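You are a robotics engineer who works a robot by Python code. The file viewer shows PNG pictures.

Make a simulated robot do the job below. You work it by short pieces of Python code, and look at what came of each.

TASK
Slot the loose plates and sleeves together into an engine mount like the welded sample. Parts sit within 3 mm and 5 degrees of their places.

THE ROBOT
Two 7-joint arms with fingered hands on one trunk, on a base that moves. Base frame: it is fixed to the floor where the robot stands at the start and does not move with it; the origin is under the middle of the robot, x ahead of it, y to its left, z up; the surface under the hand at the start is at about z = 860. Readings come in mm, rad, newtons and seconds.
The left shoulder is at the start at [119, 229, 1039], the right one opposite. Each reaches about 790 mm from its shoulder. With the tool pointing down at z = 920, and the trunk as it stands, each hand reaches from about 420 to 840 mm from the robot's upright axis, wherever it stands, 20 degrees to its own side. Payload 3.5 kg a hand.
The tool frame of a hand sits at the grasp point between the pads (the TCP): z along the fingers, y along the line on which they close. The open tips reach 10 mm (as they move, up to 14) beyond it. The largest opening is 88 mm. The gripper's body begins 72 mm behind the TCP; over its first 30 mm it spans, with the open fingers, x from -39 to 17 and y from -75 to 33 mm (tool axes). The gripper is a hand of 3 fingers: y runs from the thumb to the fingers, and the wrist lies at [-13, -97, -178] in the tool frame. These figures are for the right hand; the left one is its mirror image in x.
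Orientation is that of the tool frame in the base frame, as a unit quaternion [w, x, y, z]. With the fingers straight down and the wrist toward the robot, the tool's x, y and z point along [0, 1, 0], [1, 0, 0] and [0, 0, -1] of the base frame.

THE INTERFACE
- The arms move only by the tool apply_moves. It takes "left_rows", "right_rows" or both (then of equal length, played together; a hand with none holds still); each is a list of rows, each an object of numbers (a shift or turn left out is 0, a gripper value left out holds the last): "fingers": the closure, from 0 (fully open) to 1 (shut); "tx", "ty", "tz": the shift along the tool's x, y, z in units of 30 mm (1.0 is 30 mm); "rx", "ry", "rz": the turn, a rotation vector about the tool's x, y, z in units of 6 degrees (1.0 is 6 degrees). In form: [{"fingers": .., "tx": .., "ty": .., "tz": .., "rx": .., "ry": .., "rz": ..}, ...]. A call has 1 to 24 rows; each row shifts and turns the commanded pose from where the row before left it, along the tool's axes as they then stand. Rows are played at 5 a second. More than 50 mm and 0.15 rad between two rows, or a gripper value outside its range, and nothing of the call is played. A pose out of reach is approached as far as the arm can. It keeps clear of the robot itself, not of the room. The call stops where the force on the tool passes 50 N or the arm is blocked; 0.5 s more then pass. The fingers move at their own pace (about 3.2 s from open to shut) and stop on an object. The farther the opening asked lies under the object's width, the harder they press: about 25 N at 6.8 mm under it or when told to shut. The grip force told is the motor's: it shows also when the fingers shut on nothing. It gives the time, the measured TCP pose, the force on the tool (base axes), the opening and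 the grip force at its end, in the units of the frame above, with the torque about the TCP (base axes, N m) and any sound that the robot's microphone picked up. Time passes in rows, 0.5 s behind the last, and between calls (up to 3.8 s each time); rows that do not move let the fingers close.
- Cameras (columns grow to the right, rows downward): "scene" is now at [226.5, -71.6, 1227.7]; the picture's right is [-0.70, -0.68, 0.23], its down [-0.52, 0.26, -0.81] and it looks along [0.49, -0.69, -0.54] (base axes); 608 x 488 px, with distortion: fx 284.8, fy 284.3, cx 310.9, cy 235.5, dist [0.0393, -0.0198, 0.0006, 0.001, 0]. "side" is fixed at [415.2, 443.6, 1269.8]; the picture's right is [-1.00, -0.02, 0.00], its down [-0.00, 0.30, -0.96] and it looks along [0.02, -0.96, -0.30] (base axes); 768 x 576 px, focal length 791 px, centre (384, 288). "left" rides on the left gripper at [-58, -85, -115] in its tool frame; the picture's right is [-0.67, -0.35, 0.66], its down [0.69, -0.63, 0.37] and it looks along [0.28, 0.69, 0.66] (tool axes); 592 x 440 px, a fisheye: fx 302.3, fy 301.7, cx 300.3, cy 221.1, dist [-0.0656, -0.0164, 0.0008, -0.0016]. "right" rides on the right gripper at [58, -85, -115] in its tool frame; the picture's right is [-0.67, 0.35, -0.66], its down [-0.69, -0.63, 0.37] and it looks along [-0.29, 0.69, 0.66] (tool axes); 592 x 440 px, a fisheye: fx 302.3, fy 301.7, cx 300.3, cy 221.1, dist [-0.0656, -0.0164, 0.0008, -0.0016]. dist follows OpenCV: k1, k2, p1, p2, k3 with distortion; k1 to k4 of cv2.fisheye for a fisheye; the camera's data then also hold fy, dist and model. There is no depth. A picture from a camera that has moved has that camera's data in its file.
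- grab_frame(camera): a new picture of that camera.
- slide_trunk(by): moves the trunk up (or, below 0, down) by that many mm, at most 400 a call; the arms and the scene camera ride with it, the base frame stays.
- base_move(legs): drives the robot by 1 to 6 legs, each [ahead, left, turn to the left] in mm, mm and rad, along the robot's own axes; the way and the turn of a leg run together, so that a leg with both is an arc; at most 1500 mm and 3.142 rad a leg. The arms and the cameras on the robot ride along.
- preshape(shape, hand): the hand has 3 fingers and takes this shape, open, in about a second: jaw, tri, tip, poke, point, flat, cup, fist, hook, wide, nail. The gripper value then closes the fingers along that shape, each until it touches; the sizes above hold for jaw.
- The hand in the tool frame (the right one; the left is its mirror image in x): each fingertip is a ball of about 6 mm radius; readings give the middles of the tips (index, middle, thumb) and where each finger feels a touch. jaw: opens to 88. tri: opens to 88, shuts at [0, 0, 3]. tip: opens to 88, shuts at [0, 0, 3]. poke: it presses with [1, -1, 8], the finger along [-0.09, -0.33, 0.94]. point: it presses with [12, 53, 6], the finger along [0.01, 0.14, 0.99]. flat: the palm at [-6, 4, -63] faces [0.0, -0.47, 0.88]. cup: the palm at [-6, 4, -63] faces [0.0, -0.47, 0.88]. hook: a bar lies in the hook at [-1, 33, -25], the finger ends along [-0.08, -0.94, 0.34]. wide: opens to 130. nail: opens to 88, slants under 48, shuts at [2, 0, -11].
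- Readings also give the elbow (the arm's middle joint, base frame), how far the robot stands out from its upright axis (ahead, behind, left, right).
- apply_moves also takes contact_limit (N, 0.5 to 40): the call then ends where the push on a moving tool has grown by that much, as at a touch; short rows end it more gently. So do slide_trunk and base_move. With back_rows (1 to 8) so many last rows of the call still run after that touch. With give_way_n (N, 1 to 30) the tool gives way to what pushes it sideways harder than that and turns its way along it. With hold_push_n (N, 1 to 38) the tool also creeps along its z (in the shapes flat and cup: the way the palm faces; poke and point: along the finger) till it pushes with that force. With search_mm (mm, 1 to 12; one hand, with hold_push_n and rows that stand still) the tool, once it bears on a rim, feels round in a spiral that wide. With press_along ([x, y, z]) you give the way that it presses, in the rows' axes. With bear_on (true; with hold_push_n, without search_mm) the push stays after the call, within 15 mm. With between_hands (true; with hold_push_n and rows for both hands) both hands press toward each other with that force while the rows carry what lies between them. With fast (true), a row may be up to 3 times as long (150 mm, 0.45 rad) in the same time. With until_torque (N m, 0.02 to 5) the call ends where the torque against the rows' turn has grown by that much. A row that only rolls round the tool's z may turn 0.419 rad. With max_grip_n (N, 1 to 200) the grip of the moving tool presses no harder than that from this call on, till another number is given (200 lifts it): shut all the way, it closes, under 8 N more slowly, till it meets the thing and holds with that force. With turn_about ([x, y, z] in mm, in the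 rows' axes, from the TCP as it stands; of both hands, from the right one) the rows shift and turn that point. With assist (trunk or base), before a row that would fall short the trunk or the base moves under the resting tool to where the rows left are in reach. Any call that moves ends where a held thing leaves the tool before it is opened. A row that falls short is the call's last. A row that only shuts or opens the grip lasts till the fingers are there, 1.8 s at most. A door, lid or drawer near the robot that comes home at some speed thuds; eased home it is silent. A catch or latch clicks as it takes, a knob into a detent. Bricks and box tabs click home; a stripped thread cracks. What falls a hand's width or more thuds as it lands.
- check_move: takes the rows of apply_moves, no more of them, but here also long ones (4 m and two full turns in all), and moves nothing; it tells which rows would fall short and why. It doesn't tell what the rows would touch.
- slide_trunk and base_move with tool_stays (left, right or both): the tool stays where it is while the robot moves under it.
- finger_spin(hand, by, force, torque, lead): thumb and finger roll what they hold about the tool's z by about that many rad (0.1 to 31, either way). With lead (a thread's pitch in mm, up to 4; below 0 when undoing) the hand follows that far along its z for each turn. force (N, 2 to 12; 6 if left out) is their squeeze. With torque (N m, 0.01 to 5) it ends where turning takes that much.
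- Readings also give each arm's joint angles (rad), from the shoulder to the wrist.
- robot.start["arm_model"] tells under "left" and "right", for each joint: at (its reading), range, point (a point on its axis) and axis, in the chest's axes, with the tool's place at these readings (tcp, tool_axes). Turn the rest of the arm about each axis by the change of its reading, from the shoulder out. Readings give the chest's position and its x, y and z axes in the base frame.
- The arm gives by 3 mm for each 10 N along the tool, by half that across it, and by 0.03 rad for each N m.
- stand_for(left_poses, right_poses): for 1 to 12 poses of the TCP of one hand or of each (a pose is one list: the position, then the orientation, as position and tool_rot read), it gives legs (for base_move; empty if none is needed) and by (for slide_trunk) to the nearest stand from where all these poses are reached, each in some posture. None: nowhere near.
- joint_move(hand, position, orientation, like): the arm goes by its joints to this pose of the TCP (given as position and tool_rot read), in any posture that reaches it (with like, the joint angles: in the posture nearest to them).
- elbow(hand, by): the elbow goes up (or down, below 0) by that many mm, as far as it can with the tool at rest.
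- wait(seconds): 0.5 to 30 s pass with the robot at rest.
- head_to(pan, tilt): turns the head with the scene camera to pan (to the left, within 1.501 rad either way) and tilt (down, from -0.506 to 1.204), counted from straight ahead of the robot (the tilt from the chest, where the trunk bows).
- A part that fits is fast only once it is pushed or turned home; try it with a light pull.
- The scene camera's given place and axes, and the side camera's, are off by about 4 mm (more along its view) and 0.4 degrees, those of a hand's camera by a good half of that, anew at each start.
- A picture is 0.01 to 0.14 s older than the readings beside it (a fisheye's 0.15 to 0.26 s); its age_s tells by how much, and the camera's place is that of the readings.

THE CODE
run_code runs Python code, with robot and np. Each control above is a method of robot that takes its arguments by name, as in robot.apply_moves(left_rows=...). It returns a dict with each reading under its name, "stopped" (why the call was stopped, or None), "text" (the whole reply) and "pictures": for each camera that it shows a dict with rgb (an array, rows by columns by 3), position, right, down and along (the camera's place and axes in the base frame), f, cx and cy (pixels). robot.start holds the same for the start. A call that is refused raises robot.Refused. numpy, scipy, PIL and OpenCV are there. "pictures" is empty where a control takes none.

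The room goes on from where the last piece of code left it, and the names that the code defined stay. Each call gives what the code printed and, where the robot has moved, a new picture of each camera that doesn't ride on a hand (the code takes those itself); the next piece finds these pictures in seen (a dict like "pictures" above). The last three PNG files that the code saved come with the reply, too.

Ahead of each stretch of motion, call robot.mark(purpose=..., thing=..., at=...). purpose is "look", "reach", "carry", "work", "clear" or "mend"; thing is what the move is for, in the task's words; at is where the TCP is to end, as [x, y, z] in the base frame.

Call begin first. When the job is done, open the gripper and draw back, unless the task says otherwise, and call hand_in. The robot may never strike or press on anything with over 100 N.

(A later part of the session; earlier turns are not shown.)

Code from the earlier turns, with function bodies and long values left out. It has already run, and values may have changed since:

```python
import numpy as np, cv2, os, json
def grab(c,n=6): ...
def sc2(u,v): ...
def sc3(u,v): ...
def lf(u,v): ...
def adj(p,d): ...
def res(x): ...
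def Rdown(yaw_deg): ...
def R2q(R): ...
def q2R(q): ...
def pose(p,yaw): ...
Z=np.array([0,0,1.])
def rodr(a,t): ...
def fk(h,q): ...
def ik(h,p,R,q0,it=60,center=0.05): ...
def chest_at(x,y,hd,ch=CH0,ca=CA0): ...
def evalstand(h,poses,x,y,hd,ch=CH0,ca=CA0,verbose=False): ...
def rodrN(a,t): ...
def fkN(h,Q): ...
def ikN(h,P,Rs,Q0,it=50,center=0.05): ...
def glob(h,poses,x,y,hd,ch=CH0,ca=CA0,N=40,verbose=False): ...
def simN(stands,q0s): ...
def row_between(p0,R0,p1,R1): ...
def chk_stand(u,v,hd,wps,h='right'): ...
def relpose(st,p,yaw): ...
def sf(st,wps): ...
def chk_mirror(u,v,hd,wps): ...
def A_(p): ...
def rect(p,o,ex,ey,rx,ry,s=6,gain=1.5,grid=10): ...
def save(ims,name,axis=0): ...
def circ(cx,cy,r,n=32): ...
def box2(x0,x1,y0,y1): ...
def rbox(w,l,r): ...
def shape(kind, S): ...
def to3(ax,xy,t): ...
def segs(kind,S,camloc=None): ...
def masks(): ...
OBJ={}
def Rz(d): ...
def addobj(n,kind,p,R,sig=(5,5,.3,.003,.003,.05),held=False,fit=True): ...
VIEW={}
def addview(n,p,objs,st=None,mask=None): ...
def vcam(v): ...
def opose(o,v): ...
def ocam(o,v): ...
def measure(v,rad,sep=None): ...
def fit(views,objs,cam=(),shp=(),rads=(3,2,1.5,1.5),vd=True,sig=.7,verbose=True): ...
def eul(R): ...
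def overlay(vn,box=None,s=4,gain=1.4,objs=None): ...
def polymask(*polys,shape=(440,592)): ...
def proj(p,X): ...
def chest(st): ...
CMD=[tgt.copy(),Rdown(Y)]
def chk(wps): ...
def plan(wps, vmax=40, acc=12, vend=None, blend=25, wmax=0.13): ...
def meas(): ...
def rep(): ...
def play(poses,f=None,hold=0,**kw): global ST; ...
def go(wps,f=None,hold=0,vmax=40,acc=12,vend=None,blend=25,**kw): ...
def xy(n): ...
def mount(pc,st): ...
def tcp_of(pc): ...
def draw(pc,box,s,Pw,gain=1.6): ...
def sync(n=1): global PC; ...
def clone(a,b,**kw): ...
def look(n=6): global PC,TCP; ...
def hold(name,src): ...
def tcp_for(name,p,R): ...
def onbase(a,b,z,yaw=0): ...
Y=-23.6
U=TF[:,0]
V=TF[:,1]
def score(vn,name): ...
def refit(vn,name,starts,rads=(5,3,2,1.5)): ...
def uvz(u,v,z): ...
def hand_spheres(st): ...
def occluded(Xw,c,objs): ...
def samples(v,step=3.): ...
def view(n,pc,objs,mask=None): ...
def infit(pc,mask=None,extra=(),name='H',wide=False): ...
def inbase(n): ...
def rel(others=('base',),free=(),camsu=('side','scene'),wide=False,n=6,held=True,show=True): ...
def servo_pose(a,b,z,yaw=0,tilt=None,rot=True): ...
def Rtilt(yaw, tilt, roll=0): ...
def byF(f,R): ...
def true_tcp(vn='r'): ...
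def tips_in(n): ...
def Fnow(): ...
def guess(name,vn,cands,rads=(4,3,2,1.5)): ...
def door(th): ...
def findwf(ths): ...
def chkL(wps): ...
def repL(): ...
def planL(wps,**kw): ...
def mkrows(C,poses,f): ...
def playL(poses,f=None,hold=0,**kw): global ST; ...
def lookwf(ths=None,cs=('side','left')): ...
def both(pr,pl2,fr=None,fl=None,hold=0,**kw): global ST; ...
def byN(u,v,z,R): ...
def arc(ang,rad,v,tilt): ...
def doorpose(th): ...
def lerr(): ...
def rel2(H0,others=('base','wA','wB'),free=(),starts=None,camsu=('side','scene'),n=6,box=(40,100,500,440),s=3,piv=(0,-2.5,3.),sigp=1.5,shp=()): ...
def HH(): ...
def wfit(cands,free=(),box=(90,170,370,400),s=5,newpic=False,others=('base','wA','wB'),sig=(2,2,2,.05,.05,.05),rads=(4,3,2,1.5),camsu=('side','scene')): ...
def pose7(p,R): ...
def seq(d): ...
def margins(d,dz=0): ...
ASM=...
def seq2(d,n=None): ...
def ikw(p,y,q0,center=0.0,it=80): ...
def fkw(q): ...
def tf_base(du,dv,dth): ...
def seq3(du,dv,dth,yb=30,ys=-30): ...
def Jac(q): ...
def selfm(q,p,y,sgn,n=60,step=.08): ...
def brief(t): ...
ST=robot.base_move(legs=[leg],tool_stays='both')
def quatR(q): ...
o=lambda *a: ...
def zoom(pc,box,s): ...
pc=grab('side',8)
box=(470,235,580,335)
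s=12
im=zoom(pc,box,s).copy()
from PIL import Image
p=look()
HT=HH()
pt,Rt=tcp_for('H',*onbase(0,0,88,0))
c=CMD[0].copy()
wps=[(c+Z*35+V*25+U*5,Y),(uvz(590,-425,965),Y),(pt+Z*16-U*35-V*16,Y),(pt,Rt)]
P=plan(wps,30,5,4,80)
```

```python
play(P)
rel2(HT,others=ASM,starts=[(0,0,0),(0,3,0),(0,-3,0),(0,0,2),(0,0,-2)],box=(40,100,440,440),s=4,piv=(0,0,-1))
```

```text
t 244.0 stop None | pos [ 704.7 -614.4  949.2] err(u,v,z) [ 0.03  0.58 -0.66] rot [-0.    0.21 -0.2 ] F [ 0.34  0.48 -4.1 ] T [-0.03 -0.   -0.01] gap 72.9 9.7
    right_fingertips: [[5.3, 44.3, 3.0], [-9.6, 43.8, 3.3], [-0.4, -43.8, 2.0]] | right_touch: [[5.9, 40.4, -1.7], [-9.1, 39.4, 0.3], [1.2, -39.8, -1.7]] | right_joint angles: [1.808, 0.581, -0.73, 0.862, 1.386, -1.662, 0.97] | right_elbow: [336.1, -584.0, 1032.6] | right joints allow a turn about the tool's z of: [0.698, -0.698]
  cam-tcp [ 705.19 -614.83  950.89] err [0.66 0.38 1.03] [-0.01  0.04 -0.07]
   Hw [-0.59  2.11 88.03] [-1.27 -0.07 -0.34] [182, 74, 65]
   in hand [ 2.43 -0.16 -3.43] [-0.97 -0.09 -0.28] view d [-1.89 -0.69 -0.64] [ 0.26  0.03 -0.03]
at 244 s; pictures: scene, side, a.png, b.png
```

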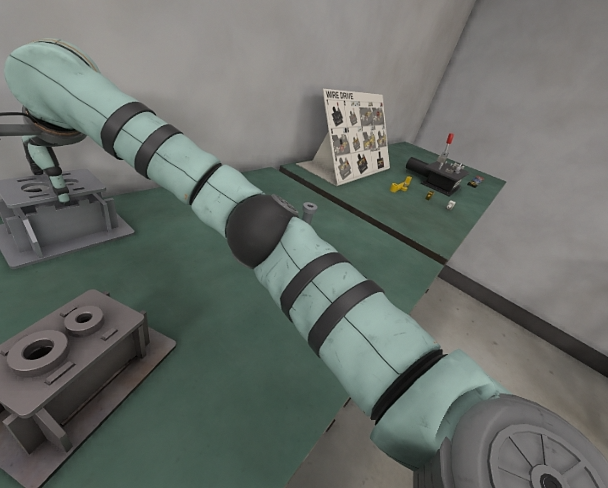

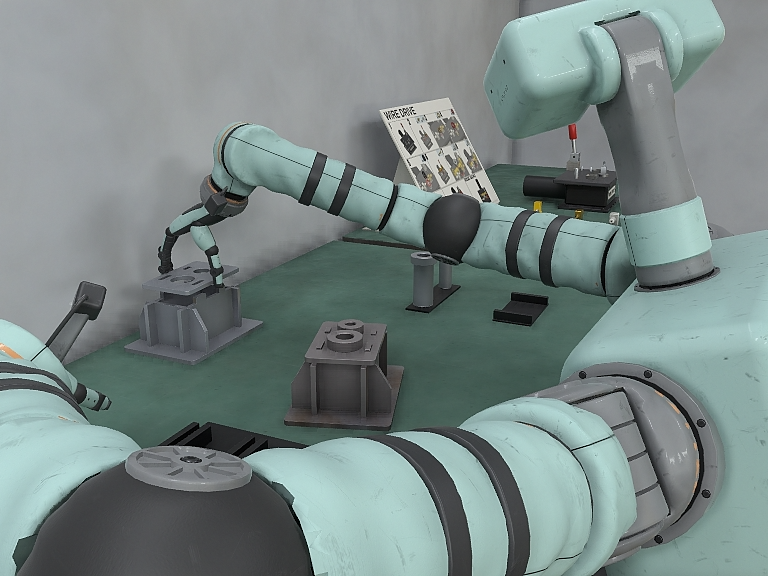

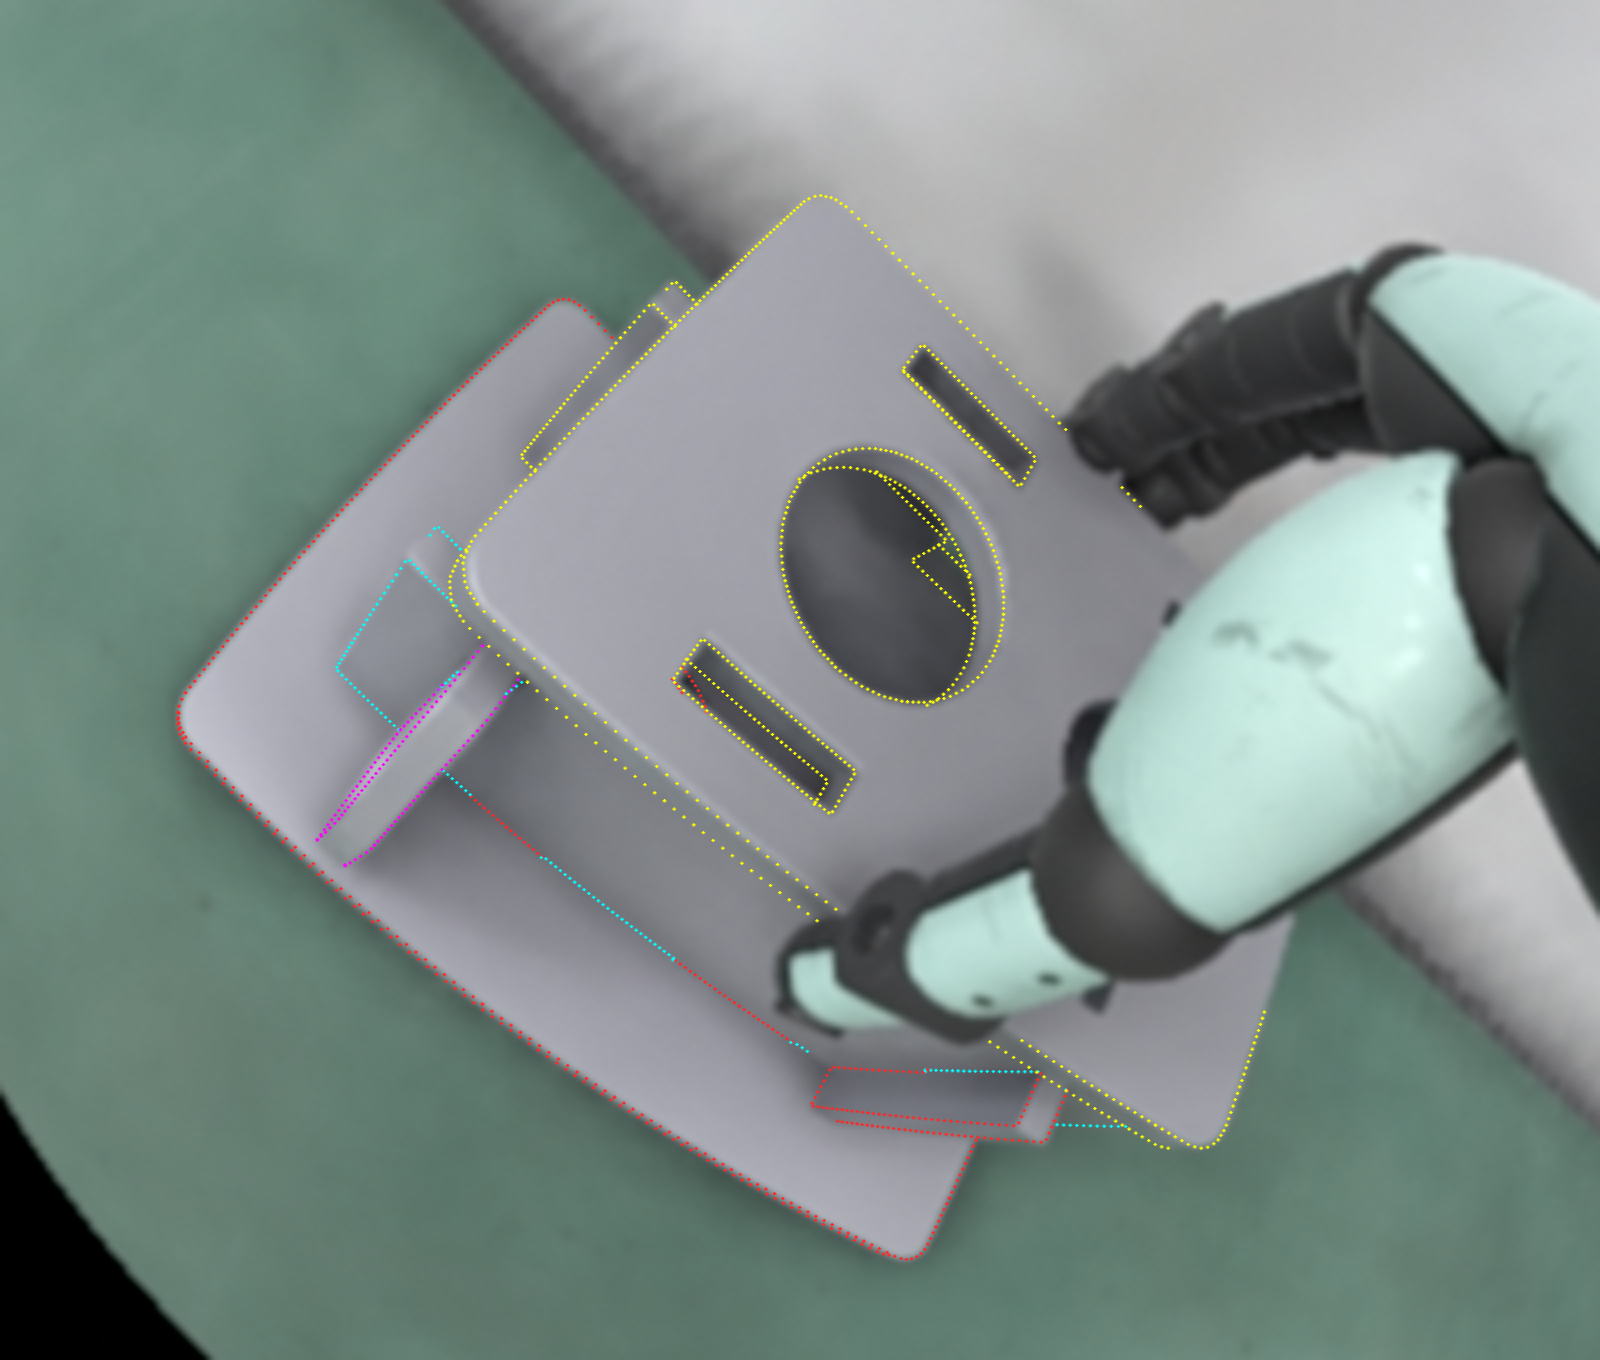

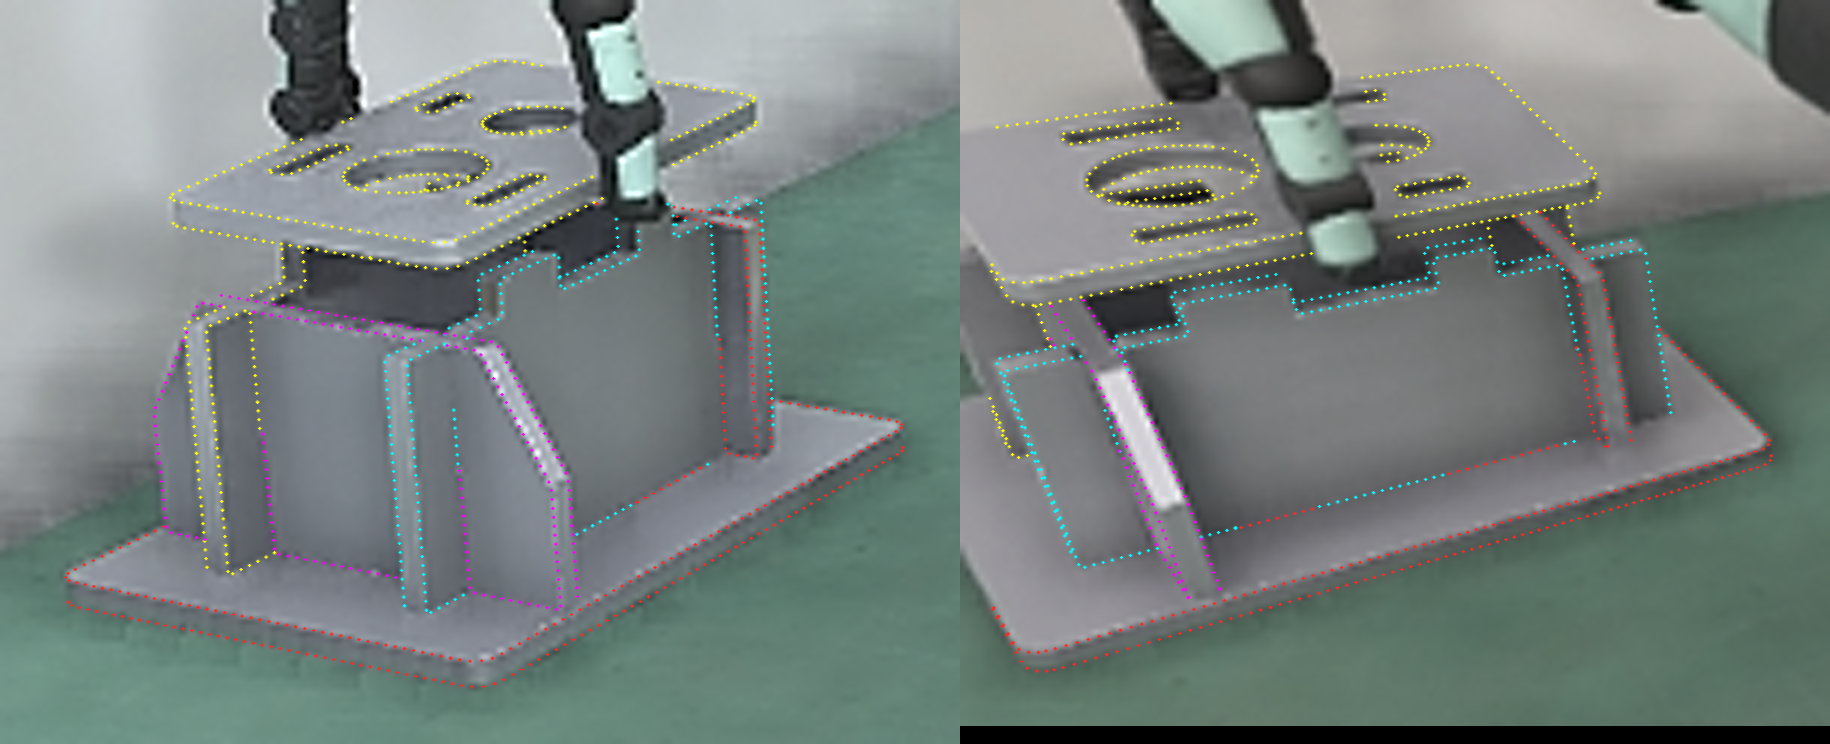

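```python
go([servo_pose(0.05,-0.2,76.8,0.05)],vmax=5,acc=2,vend=1.5,hold=3)
rel2(HH(),others=ASM,starts=[(0,0,0),(0,2,0),(0,-2,0)],box=(40,100,440,440),s=4,piv=(0,0,-1))
```

```text
t 245.6 stop None | pos [ 705.5 -616.6  939.7] err(u,v,z) [0.99 1.12 1.13] rot [ 0.06  0.1  -0.07] F [-0.16  0.37 -2.9 ] T [-0.01  0.01  0.  ] gap 72.9 9.8
    right_mean force: [0.02, -0.4, -3.16] | right_fingertips: [[5.3, 44.3, 3.0], [-9.9, 44.1, 3.0], [-0.4, -43.8, 2.0]] | right_touch: [[5.0, 40.0, -1.9], [-9.5, 40.1, 0.9], [0.9, -40.3, -2.7]] | right_joint angles: [1.782, 0.586, -0.719, 0.866, 1.386, -1.632, 0.948] | right_elbow: [335.3, -589.7, 1028.7] | right joints allow a turn about the tool's z of: [0.698, -0.698]
  cam-tcp [ 704.04 -616.66  939.16] err [-0.32  0.48  0.59] [-0.    0.21 -0.02]
   Hw [ 0.64 -1.11 77.64] [-0.41  0.06 -0.1 ] [183, 70, 61]
   in hand [ 1.42  1.39 -4.73] [-1.39 -0.2  -0.48] view d [-0.22 -1.39 -0.21] [ 0.18 -0.05  0.02]
at 246 s; pictures: scene, side, a.png, b.png
```

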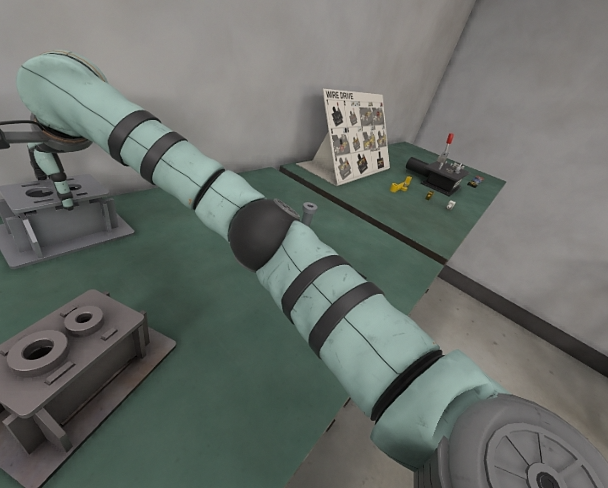

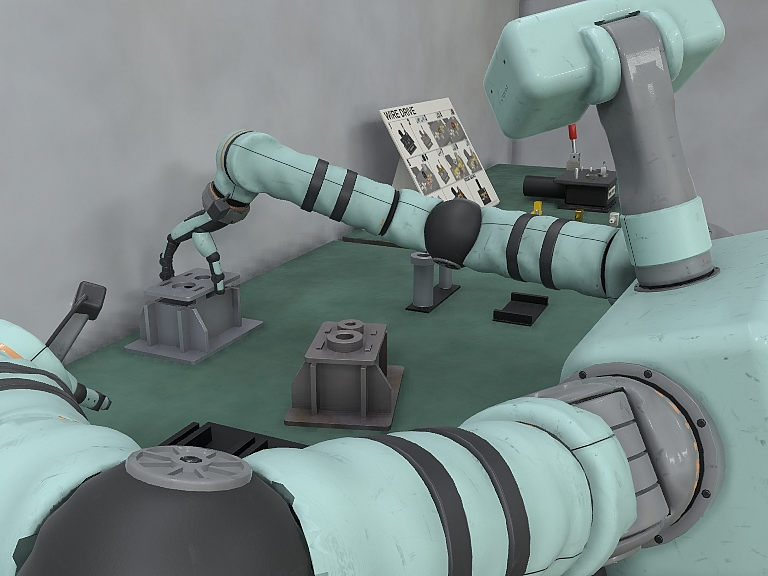

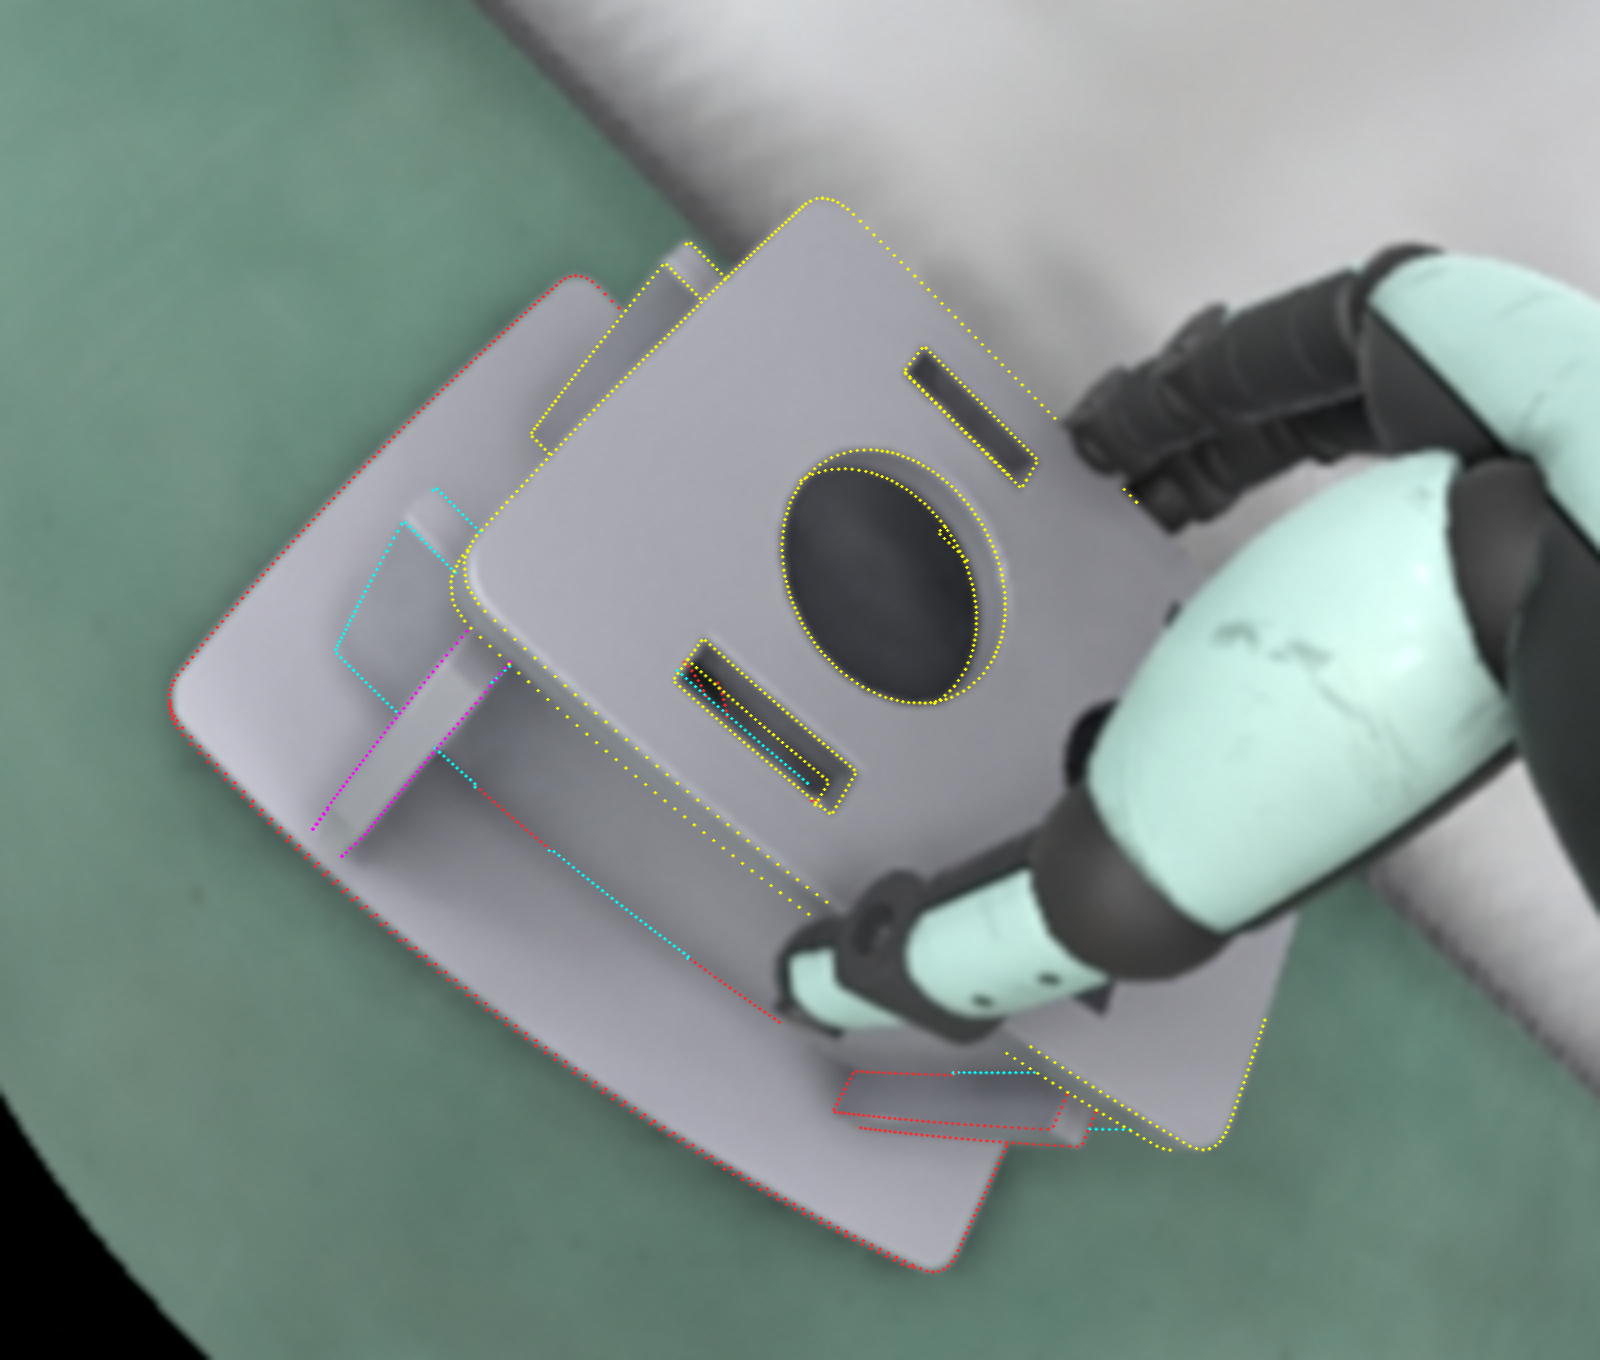

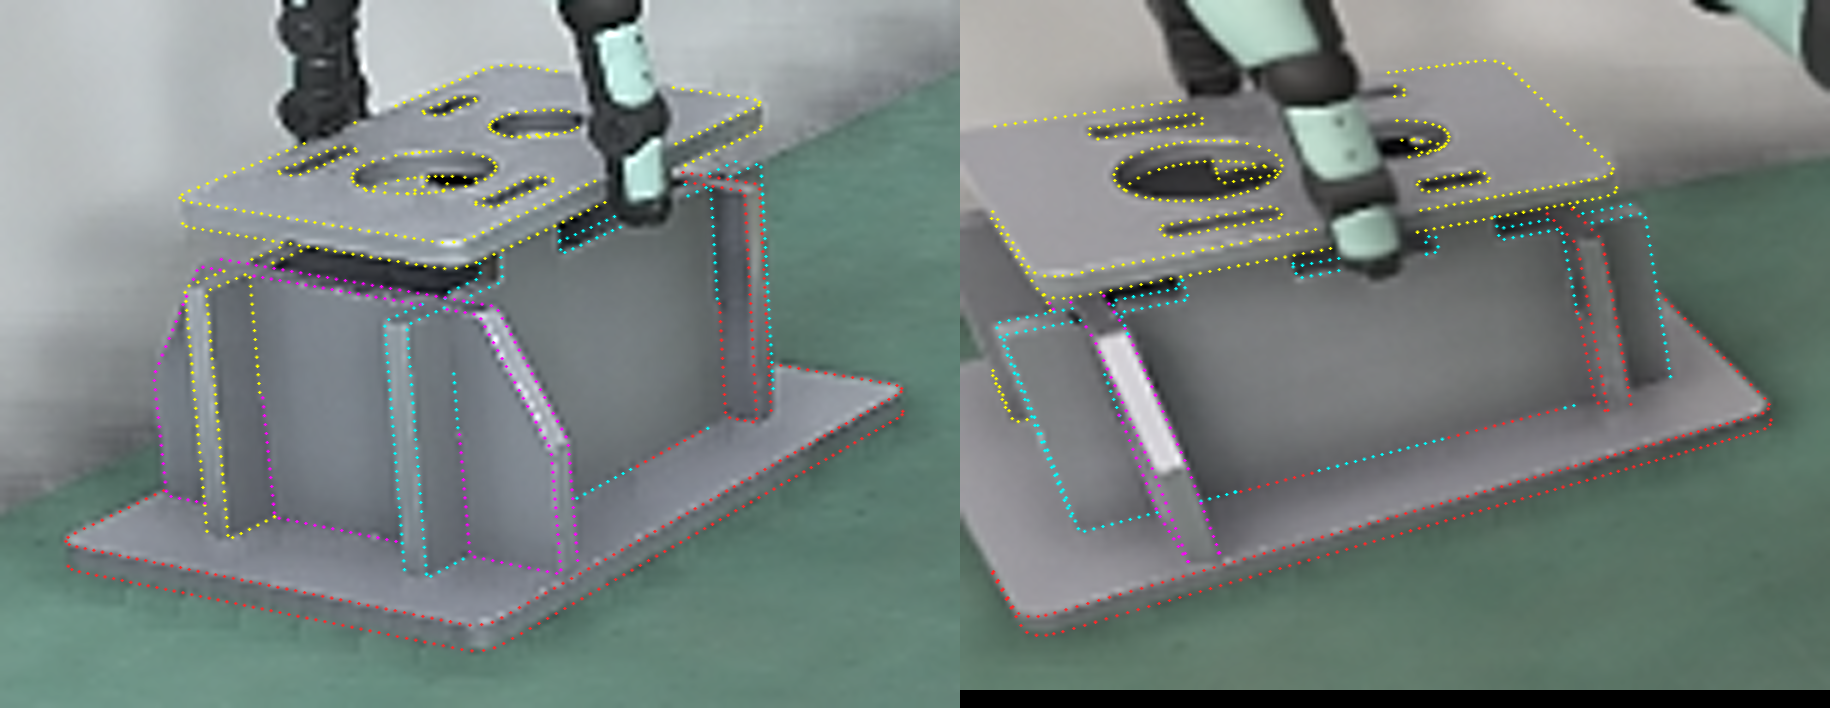

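```python
play([servo_pose(0.05,-0.2,z,0.05) for z in (76.8,75.8)],hold=2)
rel2(HH(),others=ASM,starts=[(0,0,0),(0,2,0),(0,-2,0)],box=(40,100,440,440),s=4,piv=(0,0,-1))
h=inbase('Hw')[0]
if np.hypot(h[0]-.05,h[1]+.2)<0.8:
    play([servo_pose(0.05,-0.2,z,0.05) for z in (75.5,74.8,74.1,73.4,72.7)],hold=2)
    wfit([(0,0,z,0) for z in (73,75)],newpic=True,others=ASM,box=(40,100,440,440),s=4)
```

```text
t 246.5 stop None | pos [ 706.3 -617.   937.8] err(u,v,z) [2.47 0.13 1.08] rot [-0.22 -0.06 -0.23] F [ 0.22 -0.01 -3.4 ] T [0.01 0.01 0.02] gap 74.4 9.6
    right_mean force: [0.31, -0.01, -3.61] | right_fingertips: [[5.3, 44.3, 3.0], [-9.9, 44.1, 3.0], [-0.8, -43.3, 1.8]] | right_touch: [[6.1, 40.2, -1.8], [-9.5, 40.4, 1.2], [0.1, -40.3, -3.3]] | right_joint angles: [1.772, 0.592, -0.719, 0.88, 1.381, -1.623, 0.951] | right_elbow: [333.4, -589.0, 1022.0] | right joints allow a turn about the tool's z of: [0.698, -0.698]
  cam-tcp [ 703.65 -616.97  936.54] err [ 0.03 -0.9  -0.18] [-0.17 -0.01 -0.31]
   Hw [ 0.46 -1.55 75.17] [-0.34 -0.31  0.63] [181, 69, 63]
   in hand [ 1.45  1.46 -4.87] [-1.55 -0.28  0.38] view d [-0.01 -1.66 -0.38] [0.06 0.01 0.02]
at 247 s; pictures: scene, side, a.png, b.png
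```

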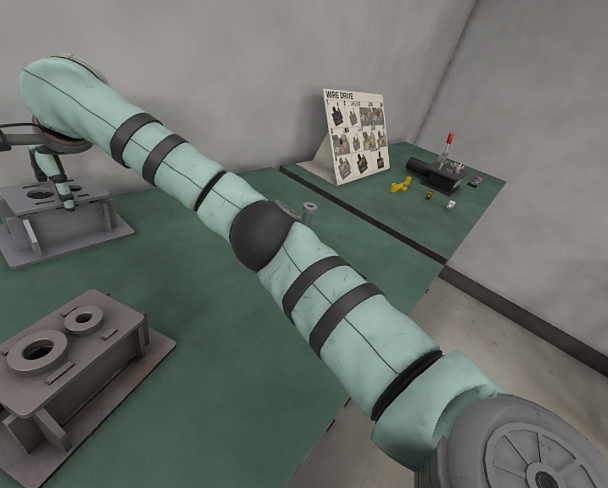

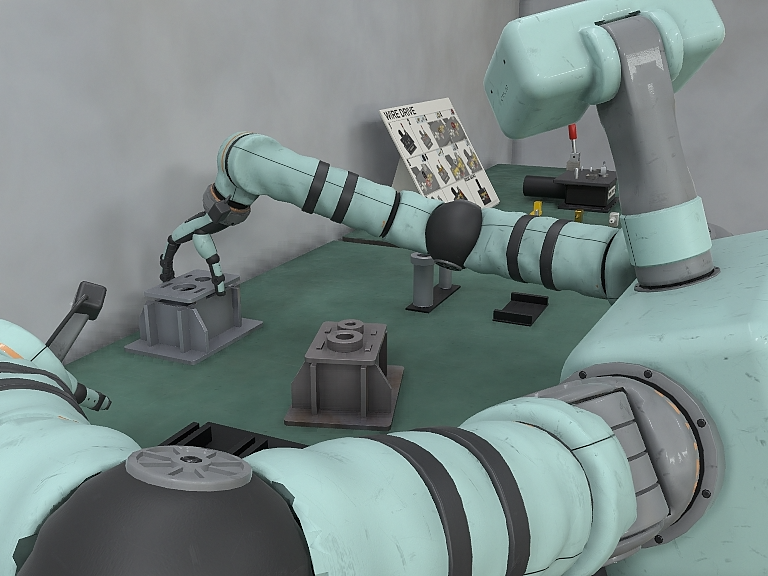

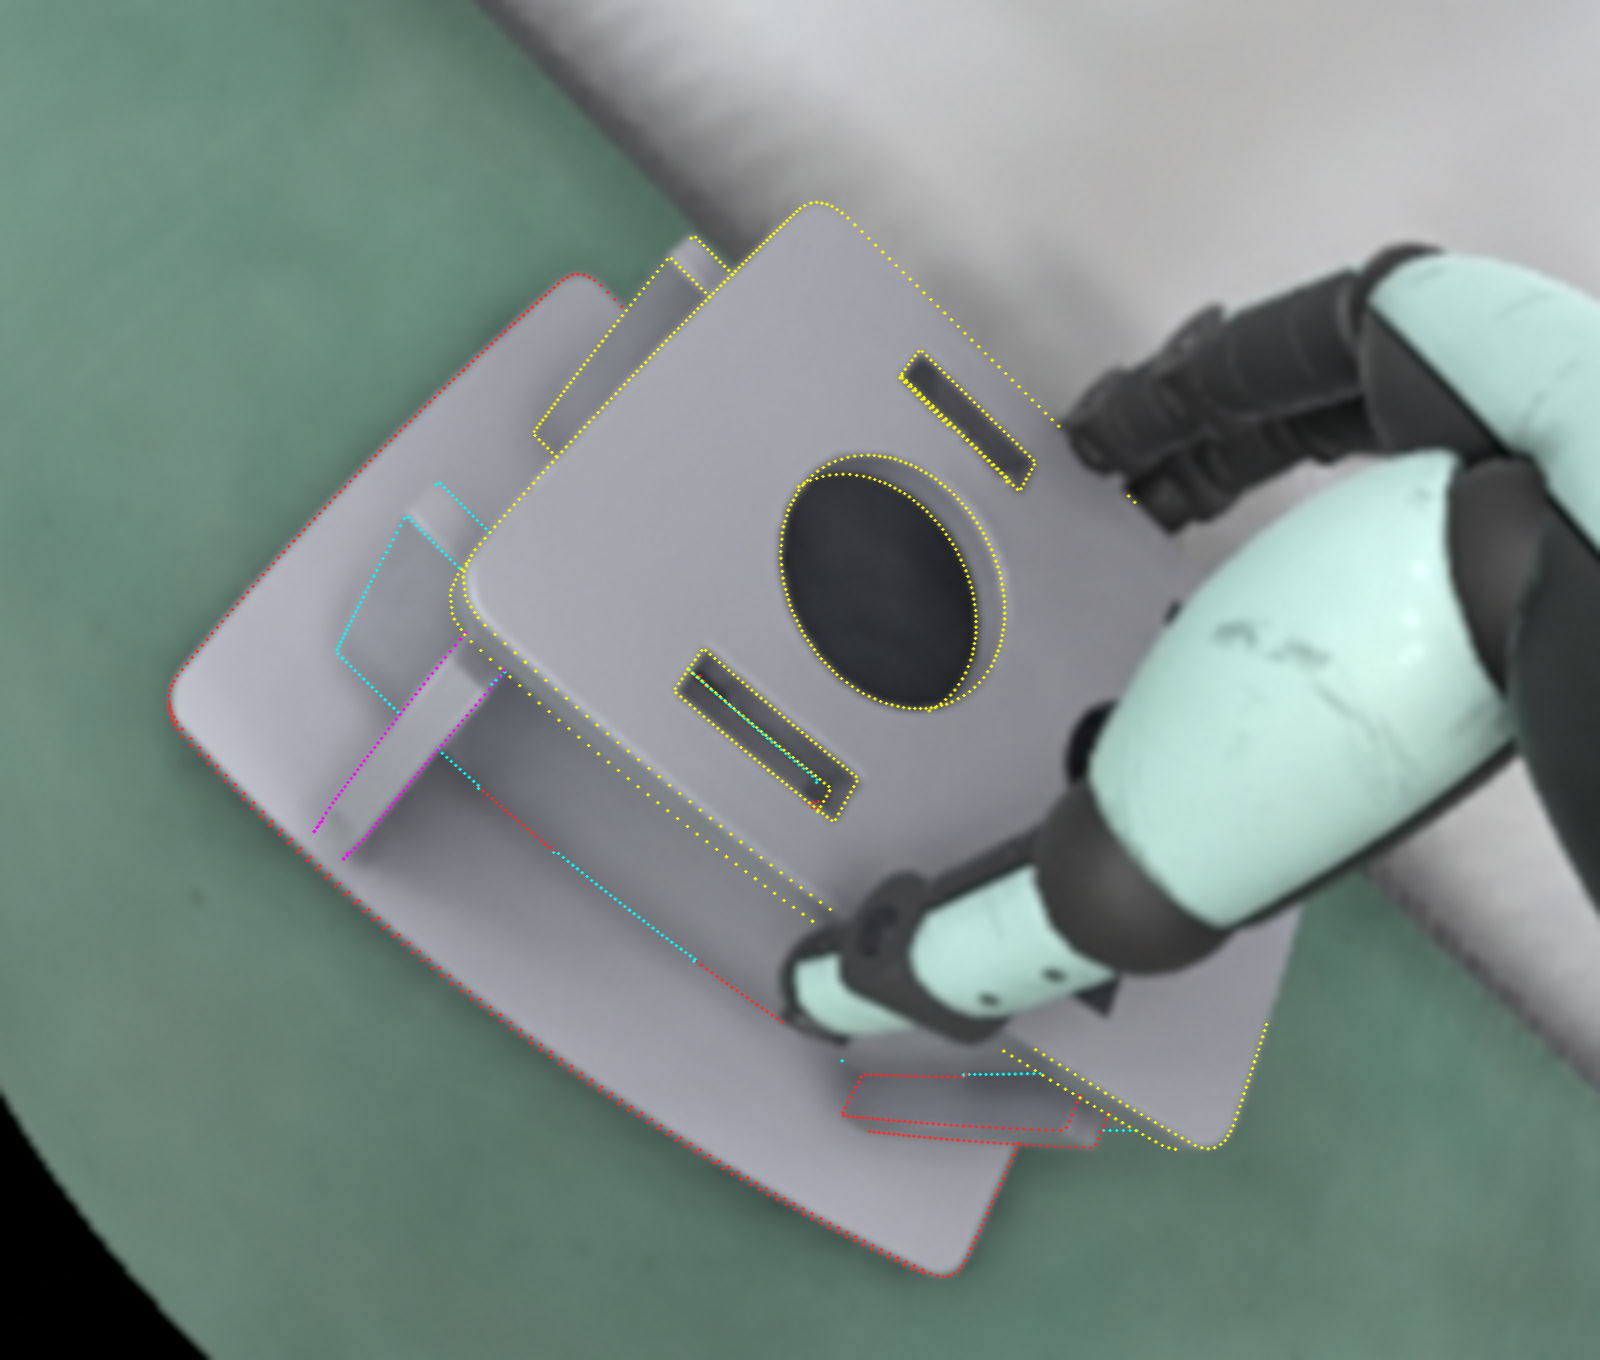

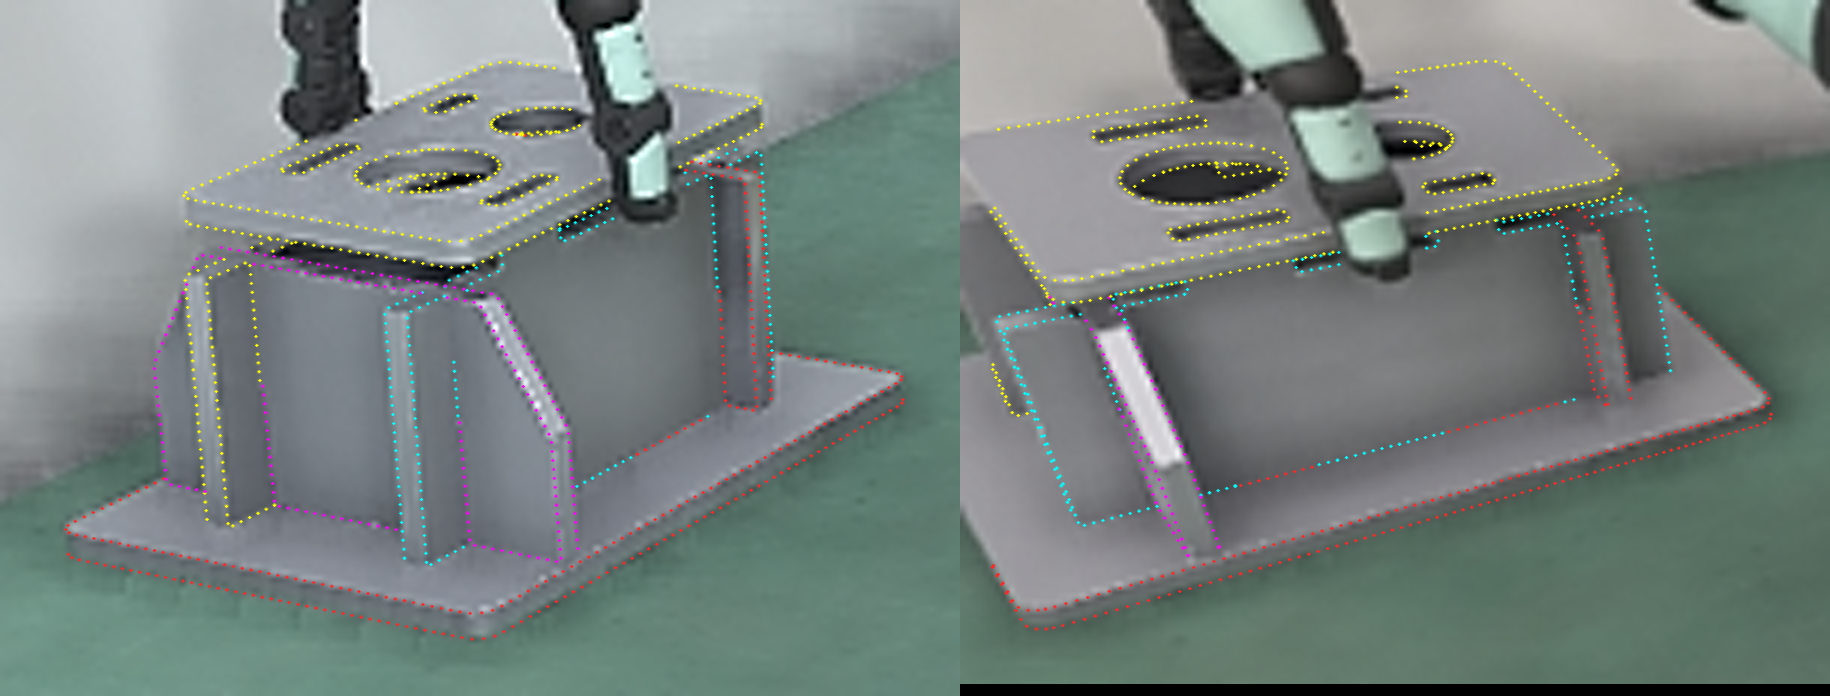

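```python
play([servo_pose(0.05,-0.1,z,0.05) for z in (75.4,75.3,74.8,74.2,73.6,73.0)],hold=2)
wfit([(0,0,z,0) for z in (73,75)],newpic=True,others=ASM,box=(40,100,440,440),s=4)
```

```text
t 248.2 stop None | pos [ 705.6 -616.6  933.5] err(u,v,z) [ 2.11 -1.28 -1.05] rot [-0.15  0.05 -0.16] F [ 0.22 -1.   -4.  ] T [0.03 0.   0.02] gap 72.7 9.7
    right_mean force: [0.2, 0.0, -3.67] | right_fingertips: [[5.3, 44.3, 3.0], [-9.9, 44.1, 3.0], [0.0, -43.4, 1.8]] | right_touch: [[5.8, 39.8, -2.3], [-9.6, 39.9, 0.5], [0.1, -40.2, -2.2]] | right_joint angles: [1.772, 0.586, -0.719, 0.871, 1.381, -1.623, 0.96] | right_elbow: [330.1, -586.5, 1022.4] | right joints allow a turn about the tool's z of: [0.698, -0.698]
  cam-tcp [ 704.74 -615.45  934.96] err [ 0.87 -0.57  0.41] [-0.1   0.02 -0.16]
   Hw [ 0.47 -0.1  72.39] [-0.29  0.18 -0.29] [173, 66, 67]
   in hand [ 1.09  1.04 -3.67] [-1.92 -0.13 -0.11] view d [-0.56 -0.66  0.33] [0.14 0.   0.07]
at 248 s; pictures: scene, side, a.png, b.png
```

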